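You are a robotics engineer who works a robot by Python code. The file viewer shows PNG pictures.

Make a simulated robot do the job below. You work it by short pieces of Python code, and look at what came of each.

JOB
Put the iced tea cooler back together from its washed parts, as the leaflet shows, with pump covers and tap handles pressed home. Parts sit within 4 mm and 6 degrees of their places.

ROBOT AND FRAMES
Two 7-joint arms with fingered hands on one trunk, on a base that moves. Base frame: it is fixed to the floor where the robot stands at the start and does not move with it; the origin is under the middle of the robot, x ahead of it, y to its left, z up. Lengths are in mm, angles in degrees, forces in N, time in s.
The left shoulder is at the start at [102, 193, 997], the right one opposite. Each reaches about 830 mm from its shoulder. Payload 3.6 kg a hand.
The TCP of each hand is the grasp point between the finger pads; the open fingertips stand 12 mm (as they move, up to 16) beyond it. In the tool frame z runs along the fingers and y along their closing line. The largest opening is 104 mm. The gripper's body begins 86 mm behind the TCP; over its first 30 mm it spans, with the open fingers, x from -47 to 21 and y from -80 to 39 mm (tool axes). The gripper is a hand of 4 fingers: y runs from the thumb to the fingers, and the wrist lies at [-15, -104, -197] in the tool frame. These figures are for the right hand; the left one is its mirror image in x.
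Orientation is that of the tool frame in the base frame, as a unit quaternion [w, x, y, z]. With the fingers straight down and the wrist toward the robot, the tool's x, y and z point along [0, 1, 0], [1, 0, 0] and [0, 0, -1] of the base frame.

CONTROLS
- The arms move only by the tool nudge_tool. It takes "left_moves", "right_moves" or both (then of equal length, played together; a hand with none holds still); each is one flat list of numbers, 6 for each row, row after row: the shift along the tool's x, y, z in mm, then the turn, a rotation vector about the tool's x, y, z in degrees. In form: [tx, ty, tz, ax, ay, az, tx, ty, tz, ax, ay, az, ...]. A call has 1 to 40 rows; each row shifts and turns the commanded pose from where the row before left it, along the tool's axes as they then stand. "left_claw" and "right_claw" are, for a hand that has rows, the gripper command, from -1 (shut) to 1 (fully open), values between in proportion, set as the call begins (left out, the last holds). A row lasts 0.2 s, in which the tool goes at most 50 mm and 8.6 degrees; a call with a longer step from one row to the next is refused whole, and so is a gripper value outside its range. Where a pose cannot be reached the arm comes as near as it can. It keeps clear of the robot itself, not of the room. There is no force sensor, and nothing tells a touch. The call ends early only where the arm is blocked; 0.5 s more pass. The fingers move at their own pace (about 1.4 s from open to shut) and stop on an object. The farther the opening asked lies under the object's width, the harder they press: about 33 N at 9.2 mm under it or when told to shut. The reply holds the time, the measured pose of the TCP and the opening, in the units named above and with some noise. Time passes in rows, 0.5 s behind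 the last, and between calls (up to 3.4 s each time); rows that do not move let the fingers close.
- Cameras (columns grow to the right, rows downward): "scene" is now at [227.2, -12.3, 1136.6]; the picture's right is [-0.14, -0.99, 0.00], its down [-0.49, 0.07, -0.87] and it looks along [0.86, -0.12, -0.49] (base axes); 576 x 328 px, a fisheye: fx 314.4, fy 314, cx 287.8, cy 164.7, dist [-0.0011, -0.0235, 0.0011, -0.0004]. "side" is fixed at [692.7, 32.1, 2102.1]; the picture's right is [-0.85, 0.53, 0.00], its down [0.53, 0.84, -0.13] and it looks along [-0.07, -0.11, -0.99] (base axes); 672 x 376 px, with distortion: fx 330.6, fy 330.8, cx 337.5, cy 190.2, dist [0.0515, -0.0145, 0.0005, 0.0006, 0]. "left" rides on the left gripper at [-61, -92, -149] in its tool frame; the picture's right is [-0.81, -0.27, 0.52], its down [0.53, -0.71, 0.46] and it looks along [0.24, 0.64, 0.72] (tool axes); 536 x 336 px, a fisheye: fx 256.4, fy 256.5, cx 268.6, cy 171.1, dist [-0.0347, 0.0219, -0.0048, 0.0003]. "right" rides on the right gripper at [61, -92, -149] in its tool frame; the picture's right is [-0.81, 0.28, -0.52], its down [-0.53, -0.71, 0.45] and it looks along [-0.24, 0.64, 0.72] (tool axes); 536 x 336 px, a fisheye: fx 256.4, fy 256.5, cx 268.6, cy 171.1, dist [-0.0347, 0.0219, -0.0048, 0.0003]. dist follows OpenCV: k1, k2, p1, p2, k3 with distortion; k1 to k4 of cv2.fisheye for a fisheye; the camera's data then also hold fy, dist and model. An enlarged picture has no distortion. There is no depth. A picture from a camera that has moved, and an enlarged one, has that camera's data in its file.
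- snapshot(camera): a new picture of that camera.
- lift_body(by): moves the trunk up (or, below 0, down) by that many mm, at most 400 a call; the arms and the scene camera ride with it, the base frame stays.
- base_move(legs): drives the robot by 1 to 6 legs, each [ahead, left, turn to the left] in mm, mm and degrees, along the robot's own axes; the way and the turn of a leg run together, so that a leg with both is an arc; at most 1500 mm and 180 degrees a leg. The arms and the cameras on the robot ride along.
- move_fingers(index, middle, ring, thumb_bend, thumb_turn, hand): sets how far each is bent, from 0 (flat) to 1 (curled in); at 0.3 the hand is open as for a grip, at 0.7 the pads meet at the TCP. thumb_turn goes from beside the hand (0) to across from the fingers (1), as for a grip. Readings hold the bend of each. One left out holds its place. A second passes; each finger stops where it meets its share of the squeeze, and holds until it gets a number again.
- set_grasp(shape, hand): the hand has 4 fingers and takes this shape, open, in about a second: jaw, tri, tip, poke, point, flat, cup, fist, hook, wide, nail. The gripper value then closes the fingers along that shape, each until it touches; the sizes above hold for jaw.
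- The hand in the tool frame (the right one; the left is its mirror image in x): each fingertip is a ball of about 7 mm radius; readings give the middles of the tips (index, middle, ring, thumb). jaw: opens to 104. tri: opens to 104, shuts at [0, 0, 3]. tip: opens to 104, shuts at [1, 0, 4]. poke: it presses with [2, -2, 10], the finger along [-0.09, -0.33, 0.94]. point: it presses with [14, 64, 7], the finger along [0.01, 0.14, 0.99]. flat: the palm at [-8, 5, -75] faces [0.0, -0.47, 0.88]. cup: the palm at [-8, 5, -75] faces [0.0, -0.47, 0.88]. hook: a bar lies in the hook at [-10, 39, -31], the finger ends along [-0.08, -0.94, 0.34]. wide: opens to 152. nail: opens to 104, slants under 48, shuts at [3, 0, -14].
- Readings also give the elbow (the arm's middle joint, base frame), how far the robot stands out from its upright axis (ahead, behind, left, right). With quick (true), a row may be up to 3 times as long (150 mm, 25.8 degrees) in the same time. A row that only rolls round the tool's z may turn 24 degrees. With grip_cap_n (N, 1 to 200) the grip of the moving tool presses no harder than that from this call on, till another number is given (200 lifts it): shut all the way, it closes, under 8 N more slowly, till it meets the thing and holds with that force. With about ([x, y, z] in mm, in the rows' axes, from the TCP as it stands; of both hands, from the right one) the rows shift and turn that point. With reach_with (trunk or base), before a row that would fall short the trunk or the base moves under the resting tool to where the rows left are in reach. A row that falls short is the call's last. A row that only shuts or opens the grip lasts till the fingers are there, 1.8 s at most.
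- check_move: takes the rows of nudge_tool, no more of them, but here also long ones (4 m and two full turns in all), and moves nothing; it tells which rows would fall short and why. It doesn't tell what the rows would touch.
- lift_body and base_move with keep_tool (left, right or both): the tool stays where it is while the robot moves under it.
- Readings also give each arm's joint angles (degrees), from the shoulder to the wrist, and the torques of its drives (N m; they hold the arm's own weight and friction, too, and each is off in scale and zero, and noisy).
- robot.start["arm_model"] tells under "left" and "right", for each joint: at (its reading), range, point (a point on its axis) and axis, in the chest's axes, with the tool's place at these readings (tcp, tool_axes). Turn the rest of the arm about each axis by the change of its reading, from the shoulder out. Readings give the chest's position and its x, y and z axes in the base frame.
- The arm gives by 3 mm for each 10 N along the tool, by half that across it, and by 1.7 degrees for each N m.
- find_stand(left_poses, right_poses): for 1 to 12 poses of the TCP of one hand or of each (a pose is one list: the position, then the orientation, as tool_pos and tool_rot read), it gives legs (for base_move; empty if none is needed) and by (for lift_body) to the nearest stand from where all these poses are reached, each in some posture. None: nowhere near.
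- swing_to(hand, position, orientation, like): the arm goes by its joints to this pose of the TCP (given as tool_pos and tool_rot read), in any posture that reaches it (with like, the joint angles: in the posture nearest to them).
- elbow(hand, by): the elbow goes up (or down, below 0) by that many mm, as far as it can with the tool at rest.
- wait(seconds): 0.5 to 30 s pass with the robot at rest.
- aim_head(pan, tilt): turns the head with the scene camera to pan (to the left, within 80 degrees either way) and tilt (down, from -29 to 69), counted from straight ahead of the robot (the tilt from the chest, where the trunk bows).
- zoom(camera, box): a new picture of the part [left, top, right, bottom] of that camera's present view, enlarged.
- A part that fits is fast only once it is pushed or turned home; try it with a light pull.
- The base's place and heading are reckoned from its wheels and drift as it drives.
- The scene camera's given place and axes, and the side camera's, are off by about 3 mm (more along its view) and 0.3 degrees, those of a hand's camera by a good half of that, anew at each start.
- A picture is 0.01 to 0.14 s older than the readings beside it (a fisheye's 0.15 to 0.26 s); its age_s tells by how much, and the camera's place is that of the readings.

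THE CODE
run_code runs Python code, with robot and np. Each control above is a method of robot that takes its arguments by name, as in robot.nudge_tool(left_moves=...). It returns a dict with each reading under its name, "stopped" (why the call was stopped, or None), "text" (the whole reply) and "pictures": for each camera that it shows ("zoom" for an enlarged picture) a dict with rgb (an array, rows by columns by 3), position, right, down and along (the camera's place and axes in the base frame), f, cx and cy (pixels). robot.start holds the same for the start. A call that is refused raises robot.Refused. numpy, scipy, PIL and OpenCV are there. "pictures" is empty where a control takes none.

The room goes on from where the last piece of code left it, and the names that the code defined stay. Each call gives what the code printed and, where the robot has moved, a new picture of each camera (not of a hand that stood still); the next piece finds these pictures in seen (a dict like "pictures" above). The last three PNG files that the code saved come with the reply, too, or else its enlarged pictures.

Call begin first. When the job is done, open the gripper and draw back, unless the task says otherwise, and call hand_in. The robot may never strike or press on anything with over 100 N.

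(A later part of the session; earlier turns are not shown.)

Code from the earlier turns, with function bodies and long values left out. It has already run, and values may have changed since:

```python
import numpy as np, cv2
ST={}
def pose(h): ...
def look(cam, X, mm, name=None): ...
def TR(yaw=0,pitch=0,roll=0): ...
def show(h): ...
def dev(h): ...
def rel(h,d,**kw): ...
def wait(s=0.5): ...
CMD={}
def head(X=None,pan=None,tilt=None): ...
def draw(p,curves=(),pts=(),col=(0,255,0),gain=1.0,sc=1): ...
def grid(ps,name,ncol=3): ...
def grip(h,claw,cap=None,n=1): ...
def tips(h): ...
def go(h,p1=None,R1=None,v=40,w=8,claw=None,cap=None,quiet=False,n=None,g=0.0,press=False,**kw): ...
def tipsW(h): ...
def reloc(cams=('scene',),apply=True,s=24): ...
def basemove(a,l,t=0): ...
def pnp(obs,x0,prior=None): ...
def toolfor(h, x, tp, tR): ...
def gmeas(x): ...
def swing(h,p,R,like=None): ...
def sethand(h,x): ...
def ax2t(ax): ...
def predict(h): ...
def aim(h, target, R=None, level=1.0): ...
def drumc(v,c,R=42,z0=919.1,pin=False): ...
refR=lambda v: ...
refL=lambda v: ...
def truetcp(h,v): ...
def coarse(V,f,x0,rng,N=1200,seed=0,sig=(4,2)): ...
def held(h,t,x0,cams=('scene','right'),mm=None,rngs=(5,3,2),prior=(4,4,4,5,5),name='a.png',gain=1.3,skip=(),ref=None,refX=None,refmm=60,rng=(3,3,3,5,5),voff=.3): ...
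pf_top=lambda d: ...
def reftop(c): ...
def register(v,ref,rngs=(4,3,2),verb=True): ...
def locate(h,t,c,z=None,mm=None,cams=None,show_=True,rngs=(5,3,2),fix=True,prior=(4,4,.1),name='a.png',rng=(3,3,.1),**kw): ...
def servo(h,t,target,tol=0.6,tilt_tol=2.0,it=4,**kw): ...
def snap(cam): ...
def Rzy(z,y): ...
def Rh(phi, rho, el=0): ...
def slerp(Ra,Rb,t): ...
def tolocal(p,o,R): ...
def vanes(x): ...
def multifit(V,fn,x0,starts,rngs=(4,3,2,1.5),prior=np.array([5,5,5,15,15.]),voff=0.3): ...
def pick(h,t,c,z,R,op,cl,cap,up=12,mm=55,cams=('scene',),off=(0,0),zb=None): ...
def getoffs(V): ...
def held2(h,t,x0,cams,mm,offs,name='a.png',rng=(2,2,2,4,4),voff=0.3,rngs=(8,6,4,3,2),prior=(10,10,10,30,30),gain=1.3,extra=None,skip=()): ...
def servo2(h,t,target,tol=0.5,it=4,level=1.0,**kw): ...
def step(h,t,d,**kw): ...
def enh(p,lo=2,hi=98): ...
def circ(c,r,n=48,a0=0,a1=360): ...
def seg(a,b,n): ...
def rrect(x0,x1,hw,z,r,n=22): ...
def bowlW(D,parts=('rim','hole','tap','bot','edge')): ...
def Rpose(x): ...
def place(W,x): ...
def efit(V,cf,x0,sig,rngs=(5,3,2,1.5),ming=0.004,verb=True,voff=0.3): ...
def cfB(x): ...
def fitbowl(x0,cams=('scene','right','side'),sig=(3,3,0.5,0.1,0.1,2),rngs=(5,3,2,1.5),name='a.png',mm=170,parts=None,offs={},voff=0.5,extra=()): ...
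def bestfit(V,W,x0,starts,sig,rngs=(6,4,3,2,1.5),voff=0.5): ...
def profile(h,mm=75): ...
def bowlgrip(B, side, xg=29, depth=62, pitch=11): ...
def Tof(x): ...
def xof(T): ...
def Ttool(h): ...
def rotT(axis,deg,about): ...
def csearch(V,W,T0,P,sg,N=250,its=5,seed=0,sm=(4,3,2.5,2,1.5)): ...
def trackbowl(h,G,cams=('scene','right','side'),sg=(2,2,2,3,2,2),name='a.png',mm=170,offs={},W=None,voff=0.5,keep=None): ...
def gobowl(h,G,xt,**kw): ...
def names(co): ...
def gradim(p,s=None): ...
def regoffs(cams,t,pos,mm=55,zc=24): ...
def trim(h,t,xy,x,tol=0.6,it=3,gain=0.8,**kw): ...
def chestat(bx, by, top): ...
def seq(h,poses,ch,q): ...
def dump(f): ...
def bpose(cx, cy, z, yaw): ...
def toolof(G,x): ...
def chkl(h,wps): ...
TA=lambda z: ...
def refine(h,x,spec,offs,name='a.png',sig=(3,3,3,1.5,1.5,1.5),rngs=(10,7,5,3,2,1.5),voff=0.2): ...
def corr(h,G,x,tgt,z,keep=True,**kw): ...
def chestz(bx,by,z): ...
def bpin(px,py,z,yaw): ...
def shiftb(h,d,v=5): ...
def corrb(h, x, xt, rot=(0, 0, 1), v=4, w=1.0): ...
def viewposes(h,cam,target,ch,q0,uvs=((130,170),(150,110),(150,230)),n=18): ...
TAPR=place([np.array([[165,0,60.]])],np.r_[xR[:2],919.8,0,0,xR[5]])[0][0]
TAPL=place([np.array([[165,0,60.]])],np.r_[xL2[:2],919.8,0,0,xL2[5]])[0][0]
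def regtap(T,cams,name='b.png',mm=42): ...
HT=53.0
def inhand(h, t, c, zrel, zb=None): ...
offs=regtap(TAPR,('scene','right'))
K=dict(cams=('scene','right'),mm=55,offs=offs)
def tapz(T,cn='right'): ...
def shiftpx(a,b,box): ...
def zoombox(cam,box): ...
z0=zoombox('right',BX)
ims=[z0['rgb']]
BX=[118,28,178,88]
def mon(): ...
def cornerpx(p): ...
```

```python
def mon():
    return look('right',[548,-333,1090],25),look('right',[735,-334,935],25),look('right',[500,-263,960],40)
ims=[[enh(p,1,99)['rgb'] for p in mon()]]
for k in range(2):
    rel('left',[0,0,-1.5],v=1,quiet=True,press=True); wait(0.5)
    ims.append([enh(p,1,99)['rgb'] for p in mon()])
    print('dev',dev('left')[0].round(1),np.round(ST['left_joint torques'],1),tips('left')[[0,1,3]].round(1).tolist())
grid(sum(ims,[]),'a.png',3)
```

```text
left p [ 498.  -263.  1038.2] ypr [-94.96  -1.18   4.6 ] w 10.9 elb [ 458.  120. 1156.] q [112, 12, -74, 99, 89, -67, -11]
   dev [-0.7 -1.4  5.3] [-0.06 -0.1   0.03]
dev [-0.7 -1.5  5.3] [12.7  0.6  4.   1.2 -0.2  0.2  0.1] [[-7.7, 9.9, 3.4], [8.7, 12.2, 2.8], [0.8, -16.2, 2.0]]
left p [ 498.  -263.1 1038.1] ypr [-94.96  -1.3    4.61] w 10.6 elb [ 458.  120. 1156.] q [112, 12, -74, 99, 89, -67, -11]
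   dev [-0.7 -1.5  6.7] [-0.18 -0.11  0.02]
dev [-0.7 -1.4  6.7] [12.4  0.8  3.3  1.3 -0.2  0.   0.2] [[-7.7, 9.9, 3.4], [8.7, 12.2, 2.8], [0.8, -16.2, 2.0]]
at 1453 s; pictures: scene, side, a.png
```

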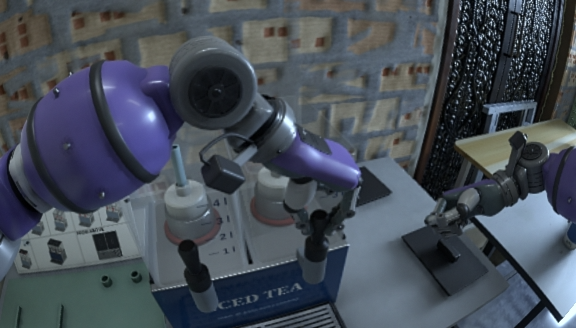

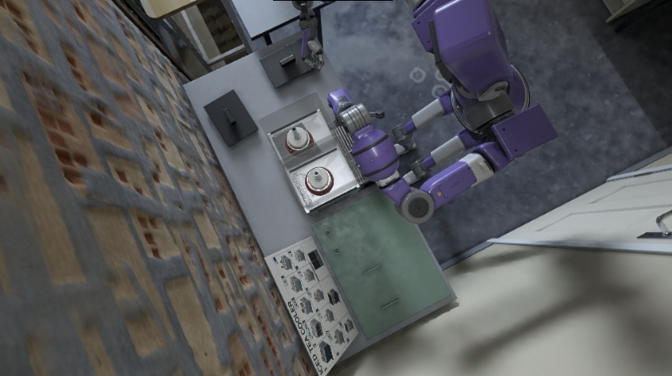

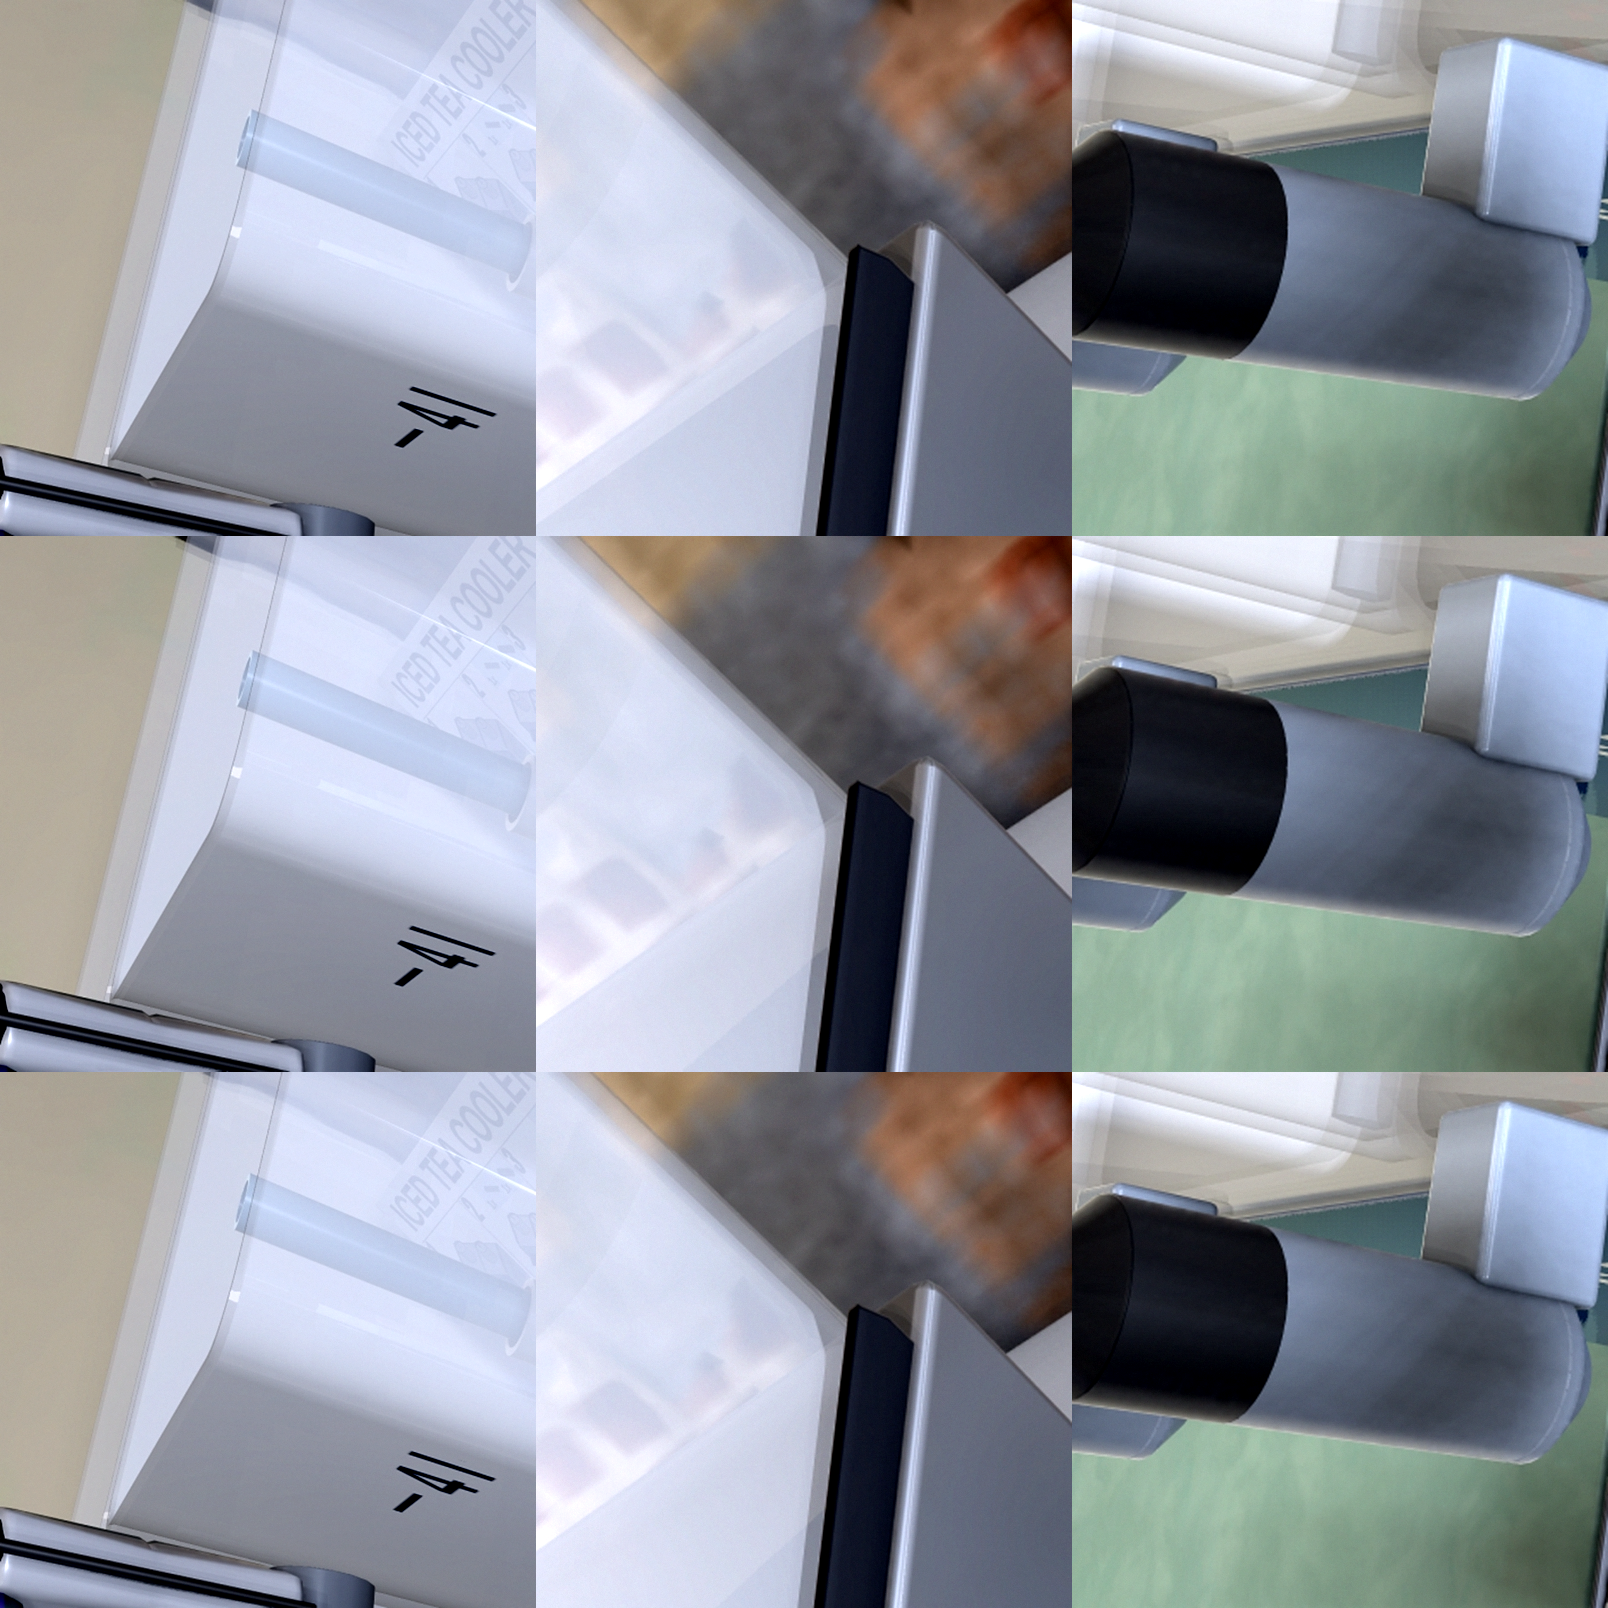

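```python
ims=[]
for k in range(2):
    rel('left',[0,0,-1.8],v=1,quiet=True,press=True); wait(0.5)
    ims.append([enh(p,1,99)['rgb'] for p in mon()])
    print('dev',dev('left')[0].round(1),np.round(ST['left_joint torques'],1),tips('left')[[0,1,3]].round(1).tolist())
    if pose('left')[0][2]<1035.8: print('sinks'); break
grid(sum(ims,[]),'a.png',3)
```

```text
left p [ 497.9 -263.1 1037.8] ypr [-95.08  -1.4    4.74] w 10.6 elb [ 457.  121. 1156.] q [111, 12, -74, 99, 89, -67, -11]
   dev [-0.8 -1.5  8.2] [-0.29 -0.22 -0.09]
dev [-1.4  0.2  6.8] [10.8  1.2  1.6  1.1 -0.2 -0.2  0.1] [[-7.2, 9.3, 4.7], [8.7, 12.2, 2.8], [0.8, -16.2, 2.0]]
left p [ 496.9 -262.9 1036.4] ypr [-95.09  -1.51   4.75] w 10.7 elb [ 457.  120. 1156.] q [111, 12, -74, 100, 89, -67, -10]
   dev [-1.8 -1.3  8.6] [-0.4  -0.22 -0.1 ]
dev [-1.5 -1.3  8.8] [ 9.9  0.6  1.2  0.7 -0.6 -0.4  0.1] [[-6.7, 8.7, 4.5], [8.7, 12.2, 2.8], [0.8, -16.2, 2.0]]
at 1456 s; pictures: scene, side, a.png
```

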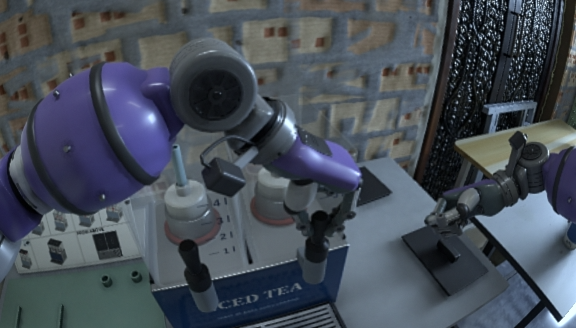

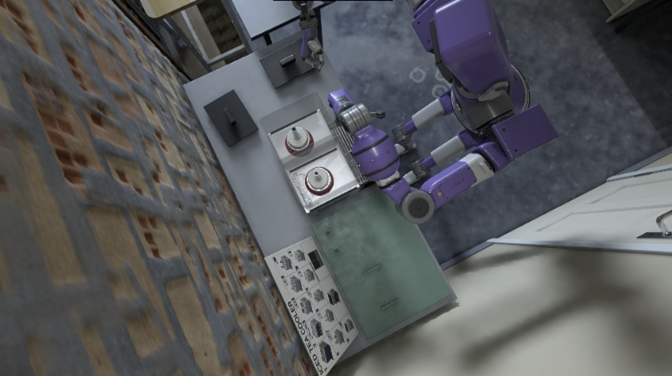

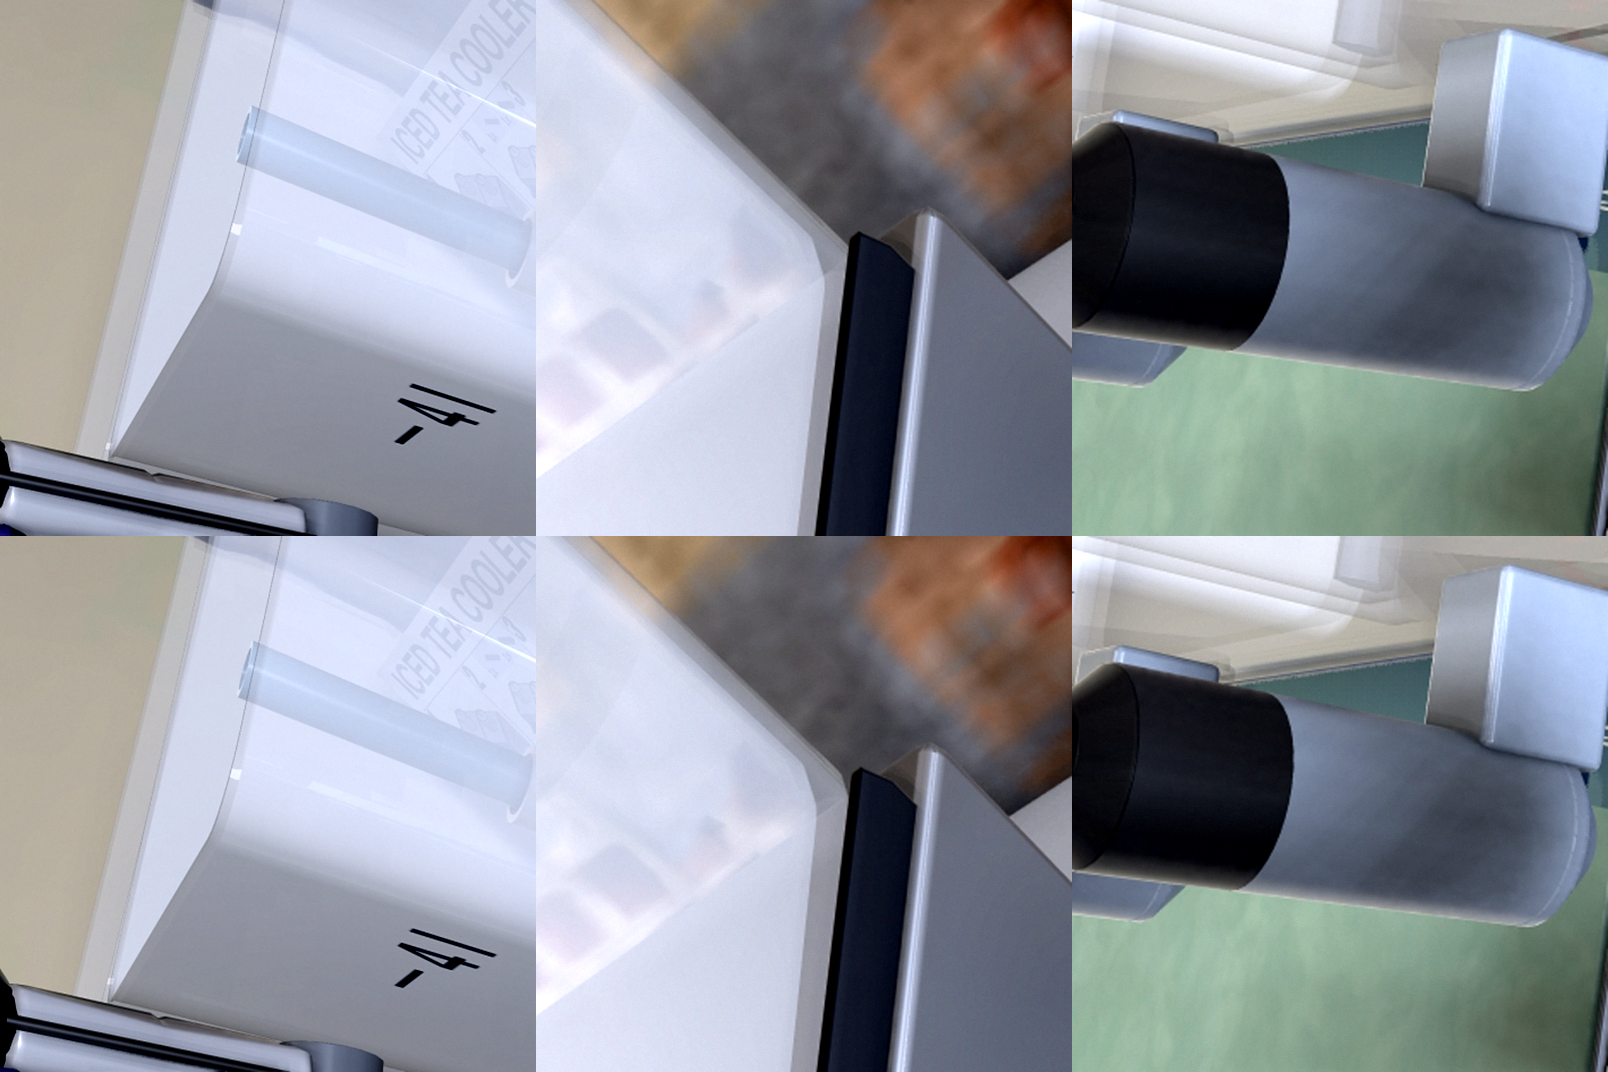

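```python
rel('left',[0,0,9.5],v=1.5,quiet=True,press=True); wait(0.5)
ims=[[enh(p,1,99)['rgb'] for p in mon()]]
print('dev',dev('left')[0].round(1),np.round(ST['left_joint torques'],1))
for k in range(2):
    rel('left',[0,0,1.8],v=1,quiet=True,press=True); wait(0.5)
    ims.append([enh(p,1,99)['rgb'] for p in mon()])
    print('dev',dev('left')[0].round(1),np.round(ST['left_joint torques'],1),tips('left')[[0,1,3]].round(1).tolist(),pose('left')[0].round(1))
grid(sum(ims,[]),'a.png',3)
```

```text
dev [-0.6 -0.6  0.2] [15.   1.5  7.7  1.3 -0.3  0.8  0.1]
dev [-0.8  0.3 -1.1] [16.3  1.2  8.6  1.3 -0.1  1.1  0.2] [[-8.5, 9.5, 4.3], [10.4, 13.3, 4.1], [1.3, -15.8, 2.1]] [ 498.  -261.3 1038. ]
dev [ 1.2 -0.5 -0.4] [16.5  0.4  8.4  2.1  0.3  1.2  0.3] [[-10.1, 9.0, 3.7], [10.0, 13.3, 4.0], [1.0, -13.9, 1.8]] [ 500.  -262.1 1040.5]
at 1460 s; pictures: scene, left, side, a.png
```

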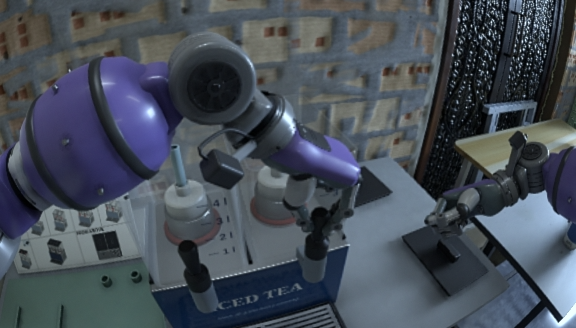

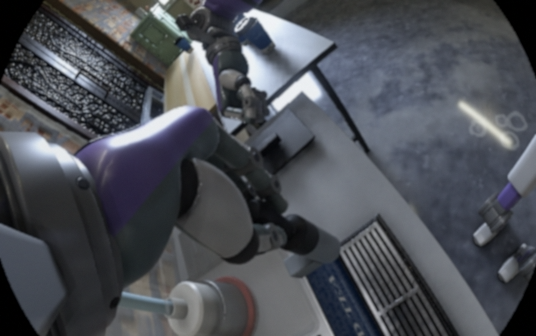

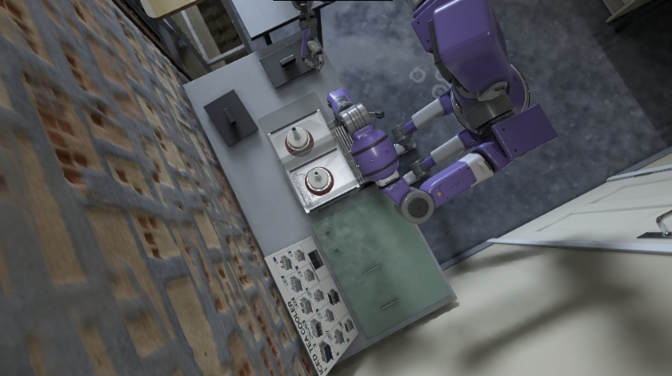

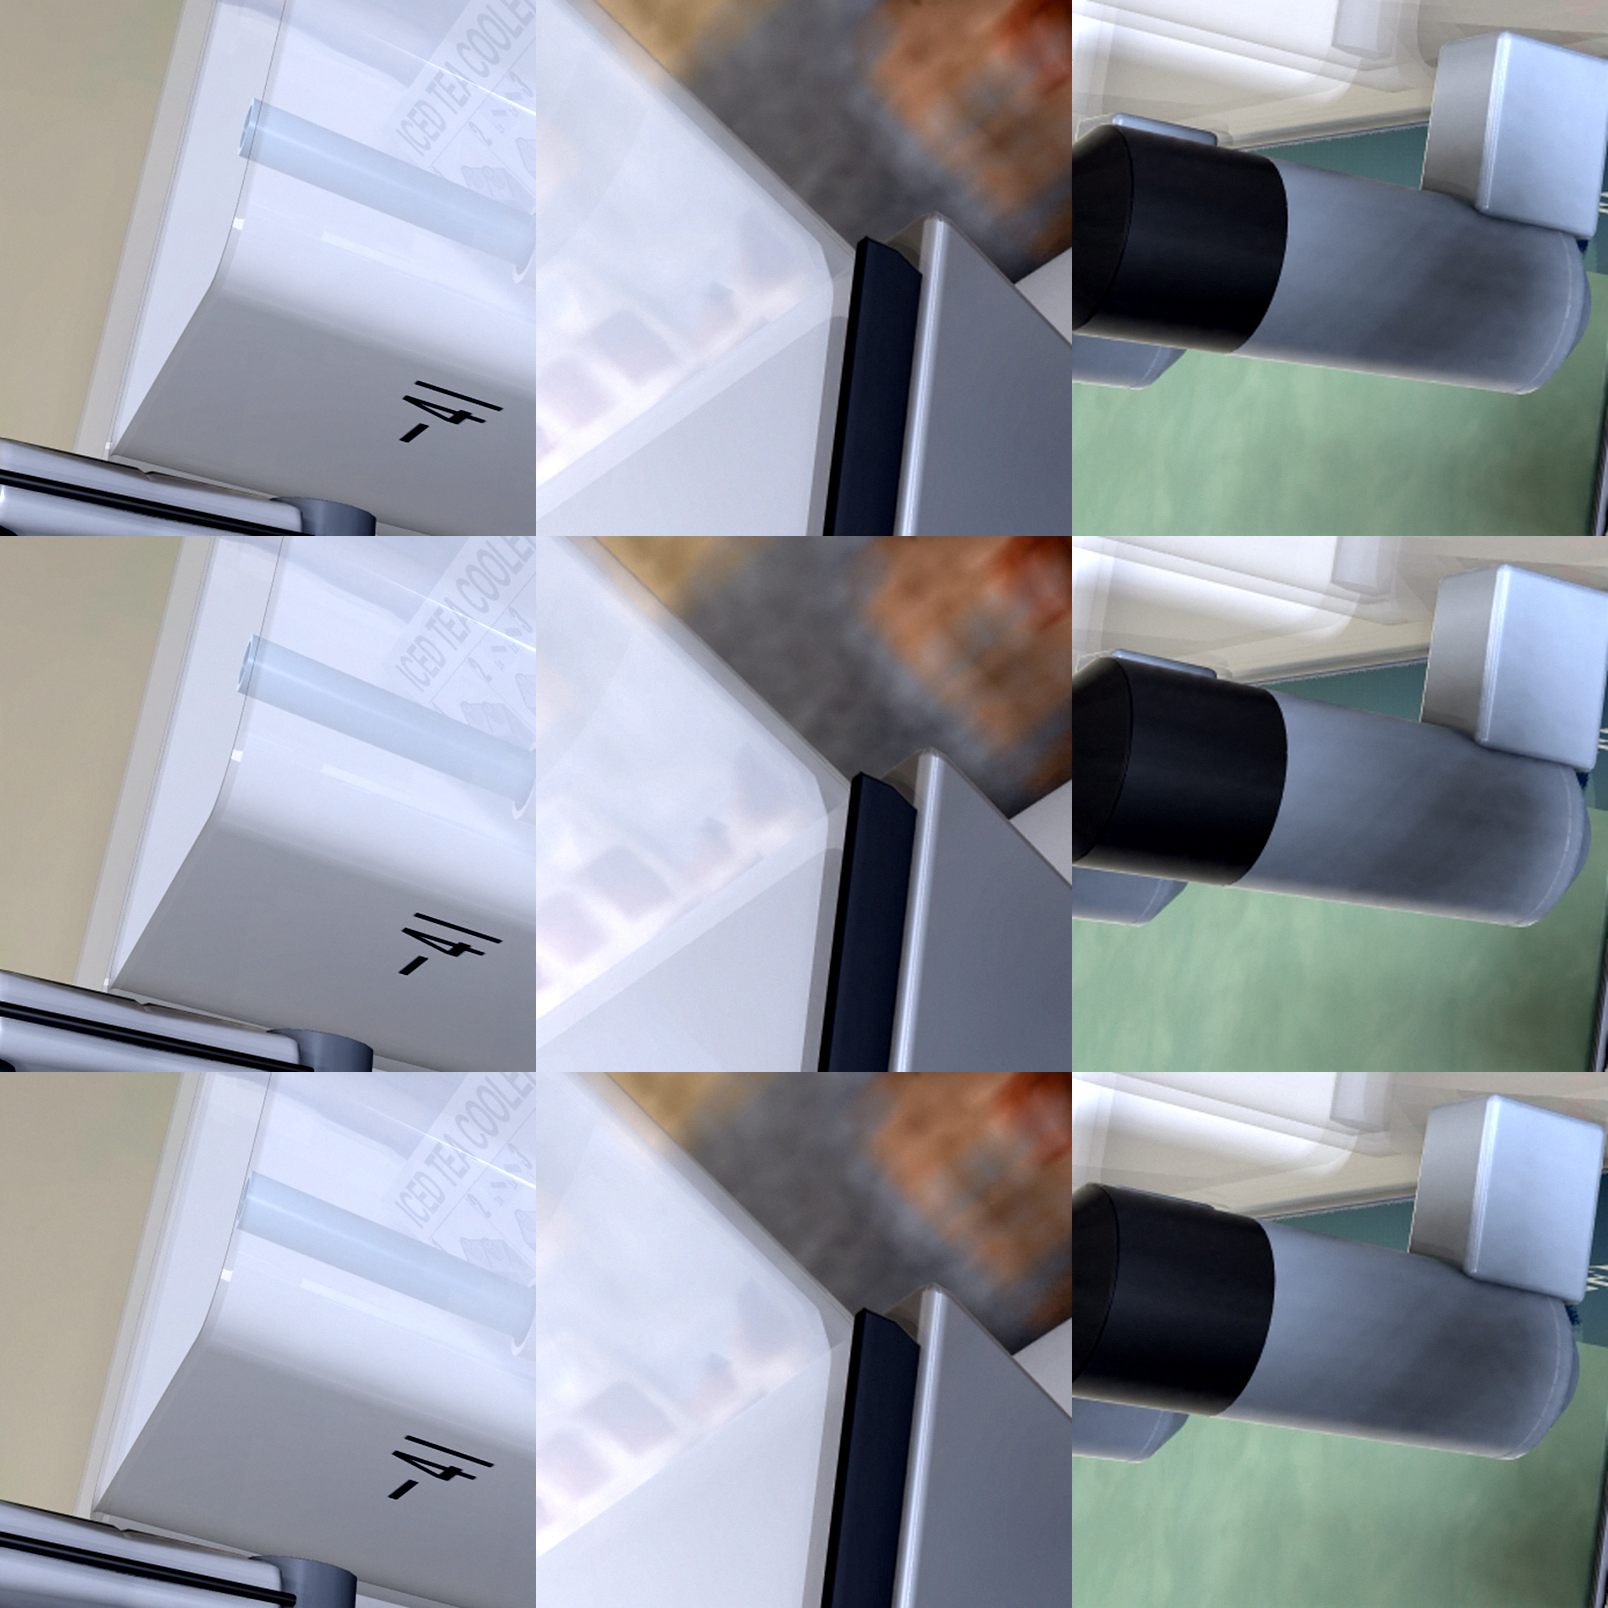

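```python
rel('left',[0,0,-3.6],v=1,quiet=True,press=True); wait(0.4)
grip('left',-0.3,12,6)
rel('left',[0,0,45],v=6,quiet=True)
rel('left',[-30,0,25],v=12,quiet=True); wait(0.5)
xh,V=held2('left','h',[TAPR[0],TAPR[1],979.8,0,0],**K)
RT6=TR(-95,0,6)
go('left',[470,-103,1112],RT6,v=25,quiet=True)
head(pan=0,tilt=35); wait(0.5)
go('left',[496,-103,1090],RT6,v=10,quiet=True); wait(0.5)
offs=regtap(TAPL,('scene','right')); K=dict(cams=('scene','right'),mm=55,offs=offs)
show('left')
```

```text
Traceback (most recent call last):
  File "code267", line 1, in <module>
    rel('left',[0,0,-3.6],v=1,quiet=True,press=True); wait(0.4)
                                                      ~~~~^^^^^
Refused: 0.4 is not a number from 0.5 to 30
at 1461 s; pictures: scene, side
```

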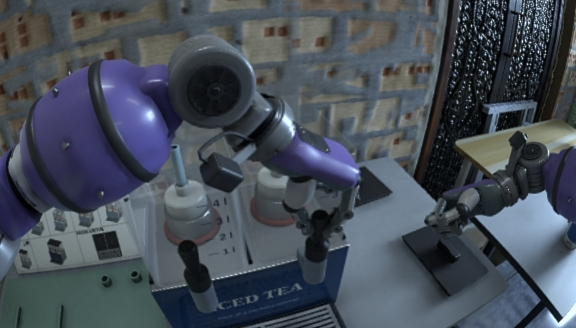

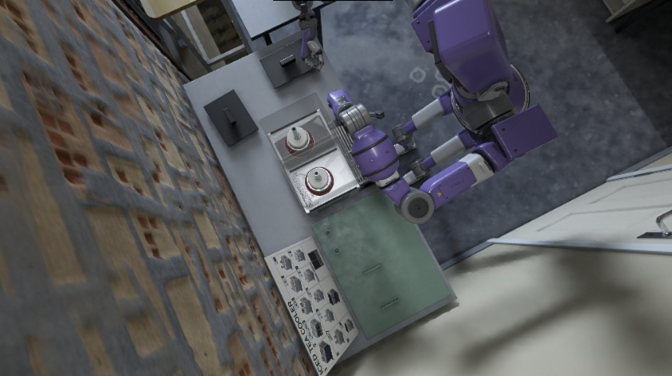

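```python
print(dev('left'))
grip('left',-0.3,12,6)
rel('left',[0,0,45],v=6,quiet=True)
rel('left',[-30,0,25],v=12,quiet=True); wait(0.5)
xh,V=held2('left','h',[TAPR[0],TAPR[1],979.8,0,0],name='c.png',**K)
RT6=TR(-95,0,6)
go('left',[470,-103,1112],RT6,v=25,quiet=True)
head(pan=0,tilt=35)
go('left',[496,-103,1085],RT6,v=10,quiet=True); wait(0.5)
show('left')
xh,V=held2('left','h',[TAPL[0],TAPL[1],979.8,0,0],**K)
```

```text
(array([-1.04, -1.04,  1.58]), array([-0.06,  0.01,  0.03]))
fit [ 501.17 -263.5   979.02   -0.14    0.  ] ['scene 98/228', 'right 86/231'] [ 0.   0.   0.  -0.2 -0.  -0.2]
left p [ 494.2 -104.8 1085.8] ypr [-94.93  -0.16   5.77] w 37.5 elb [ 412.  253. 1164.] q [111, 38, -63, 114, 102, -76, -19]
fit [ 498.04 -102.81  978.9    -0.03   -0.09] ['scene 116/216', 'right 86/228'] [ 0.  -0.   0.  -0.2  0.  -0.2]
at 1473 s; pictures: scene, left, side, c.png, a.png
```

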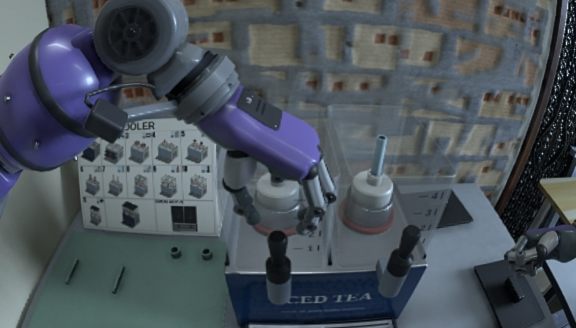

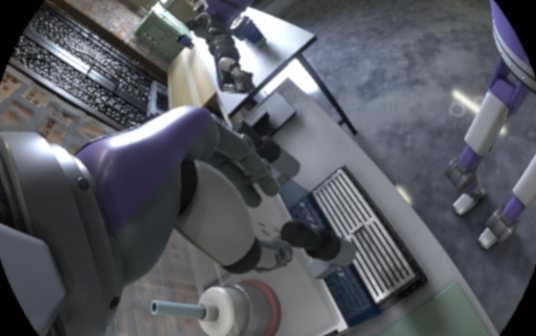

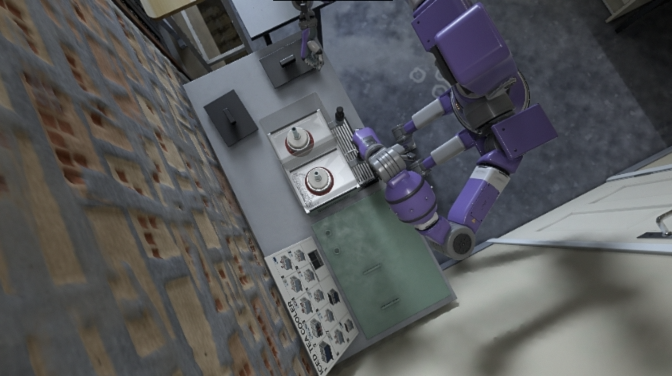

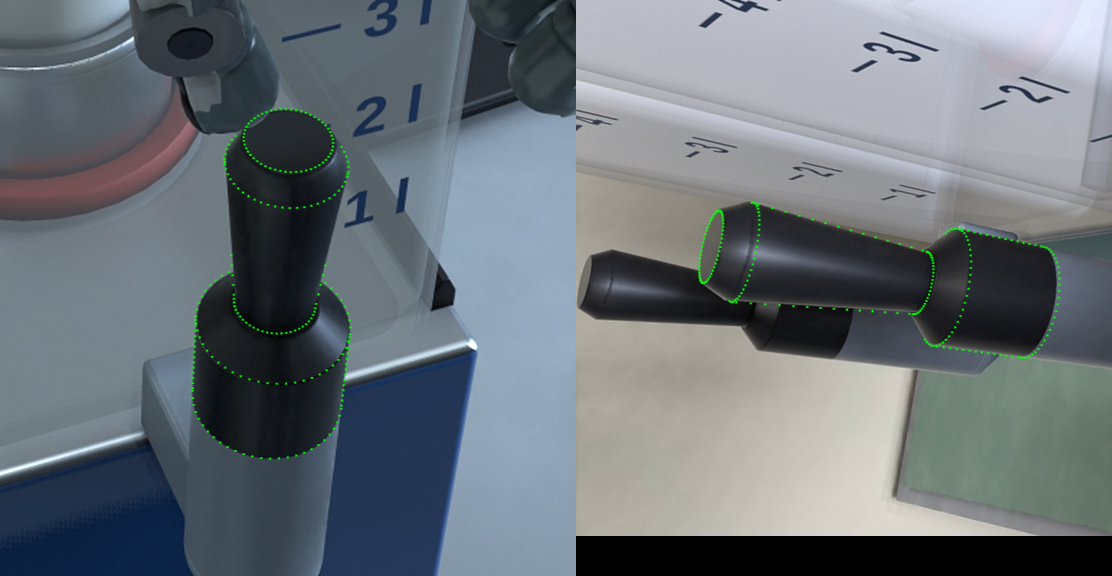

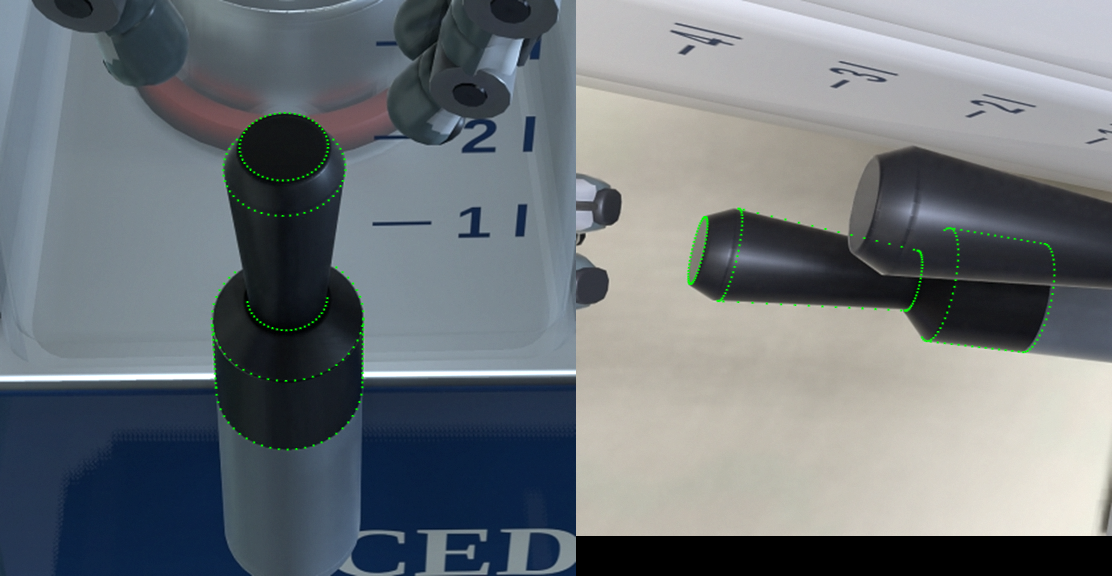

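```python
rel('left',[1.8,0.5,-22],v=5,quiet=True,press=True)
rel('left',[0,0,-24.5],v=4,quiet=True,press=True); wait(0.5)
show('left')
ps=[look(c,[498,-103,1035],45) for c in ('scene','right','left')]
grid([draw(enh(p,1,99),[],tipsW('left')) for p in ps],'a.png')
d=inhand('left','h',(498,-102.8),55,zb=979.3)
```

```text
left p [ 496.6 -105.3 1037.9] ypr [-94.94  -0.26   5.9 ] w 37.5 elb [ 405.  256. 1140.] q [105, 39, -65, 116, 97, -73, -21]
fit [ 496.96 -102.4   979.26] ['left 86/213'] []
stem - tcp world [ 0.1  1.5 -4.4] tool [-0.5 -1.5  4.4]
at 1476 s; pictures: scene, left, side, a.png, b.png
```

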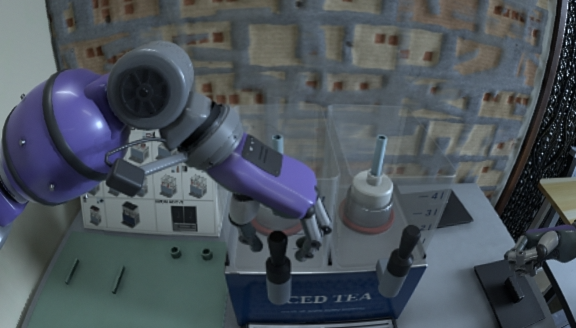

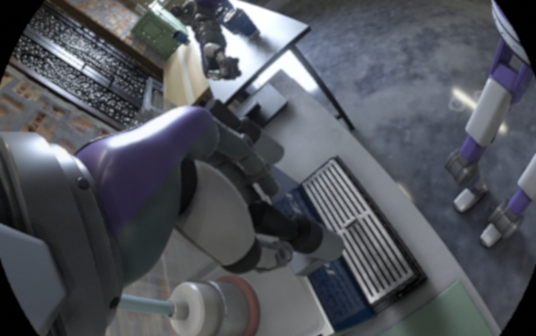

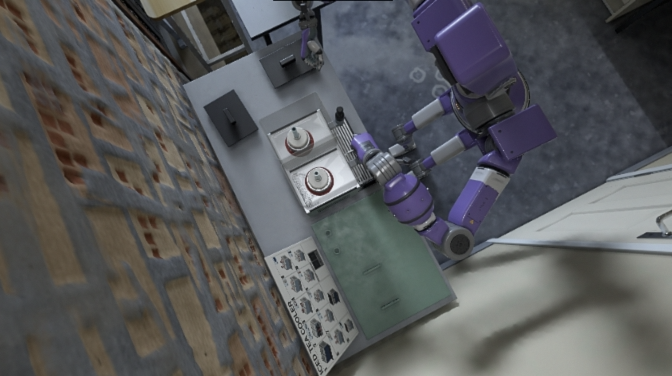

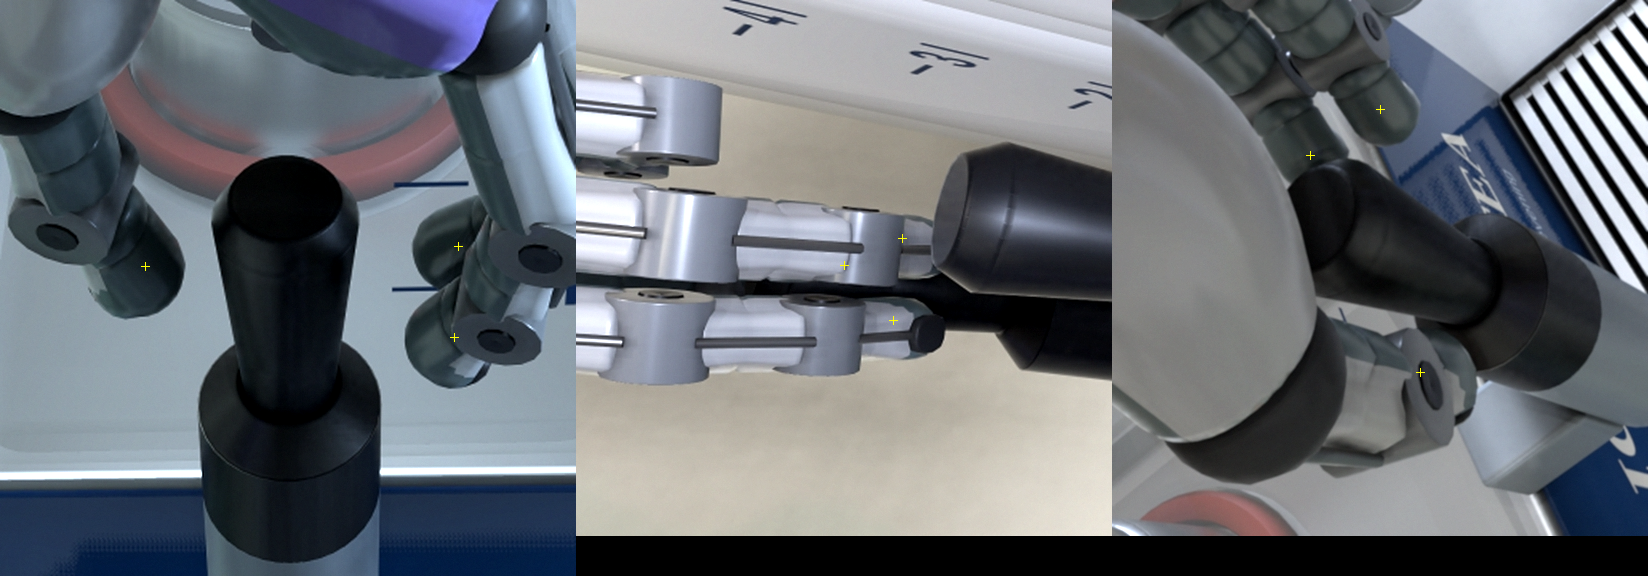

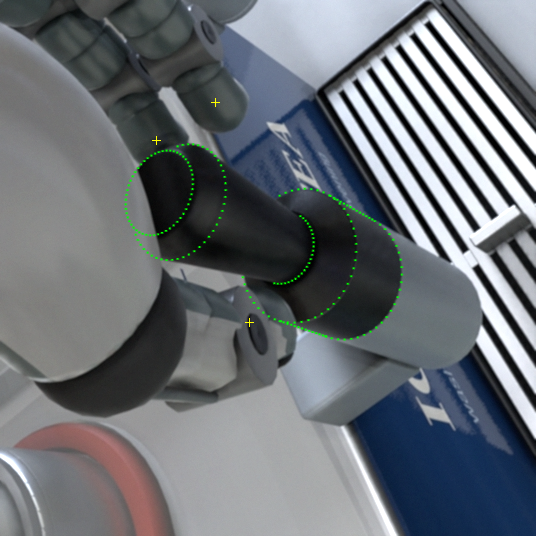

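```python
rel('left',[0,1.0,0],v=1,quiet=True,press=True)
grip('left',-1,10,6); grip('left',-1,26,4); wait(0.5)
def mon():
    return look('right',[548,-150,1090],30),look('scene',[497,-103,975],35),look('right',[497,-103,965],40)
ims=[[enh(p,1,99)['rgb'] for p in mon()]]
d0=np.mean([ (wait(0.5),dev('left')[0])[1] for _ in range(2)],0); z0=CMD['left'][0][2]
print('dev',d0.round(1),np.round(ST['left_joint torques'],1),tips('left')[[0,1,3]].round(1).tolist())
for k in range(3):
    rel('left',[0,0,-2.5],v=1,quiet=True,press=True); wait(0.5)
    print('dev',dev('left')[0].round(1),np.round(ST['left_joint torques'],1),tips('left')[[0,1,3]].round(1).tolist())
    if k>0: ims.append([enh(p,1,99)['rgb'] for p in mon()])
grid(sum(ims,[]),'a.png',3)
```

```text
dev [-1.  -1.1 -0.1] [14.4  2.   7.   1.   0.   0.7  0.2] [[-9.3, 10.9, 4.2], [9.8, 10.7, 4.6], [-0.3, -15.5, 2.6]]
dev [-0.1 -1.7  1.5] [12.7  0.7  5.5  2.1  0.6  0.5  0.1] [[-9.7, 10.3, 3.5], [12.9, 8.3, 3.5], [-0.9, -14.3, 2.3]]
left p [ 498.7 -101.9 1037.3] ypr [-94.7   -0.26   6.01] w 10.5 elb [ 405.  259. 1136.] q [105, 40, -65, 117, 96, -72, -21]
   dev [ 0.9 -0.4  3.8] [-0.26  0.02  0.3 ]
dev [ 0.9 -0.5  3.5] [11.7  1.3  4.4  2.7  0.6 -0.1  0.2] [[-11.2, 11.8, 4.7], [10.3, 8.9, 3.4], [-1.0, -14.3, 1.8]]
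left p [ 497.4 -102.3 1035.8] ypr [-94.59  -0.5    6.03] w 8.6 elb [ 403.  259. 1138.] q [105, 40, -65, 117, 96, -72, -21]
   dev [-0.4 -0.8  4.8] [-0.5   0.01  0.41]
dev [-0.7 -0.5  4.8] [11.2  1.4  3.2  1.8  0.3 -0.2  0.1] [[-15.3, 10.1, 3.0], [7.8, 8.7, 3.0], [-1.2, -13.5, 1.8]]
at 1486 s; pictures: scene, left, side, a.png
```

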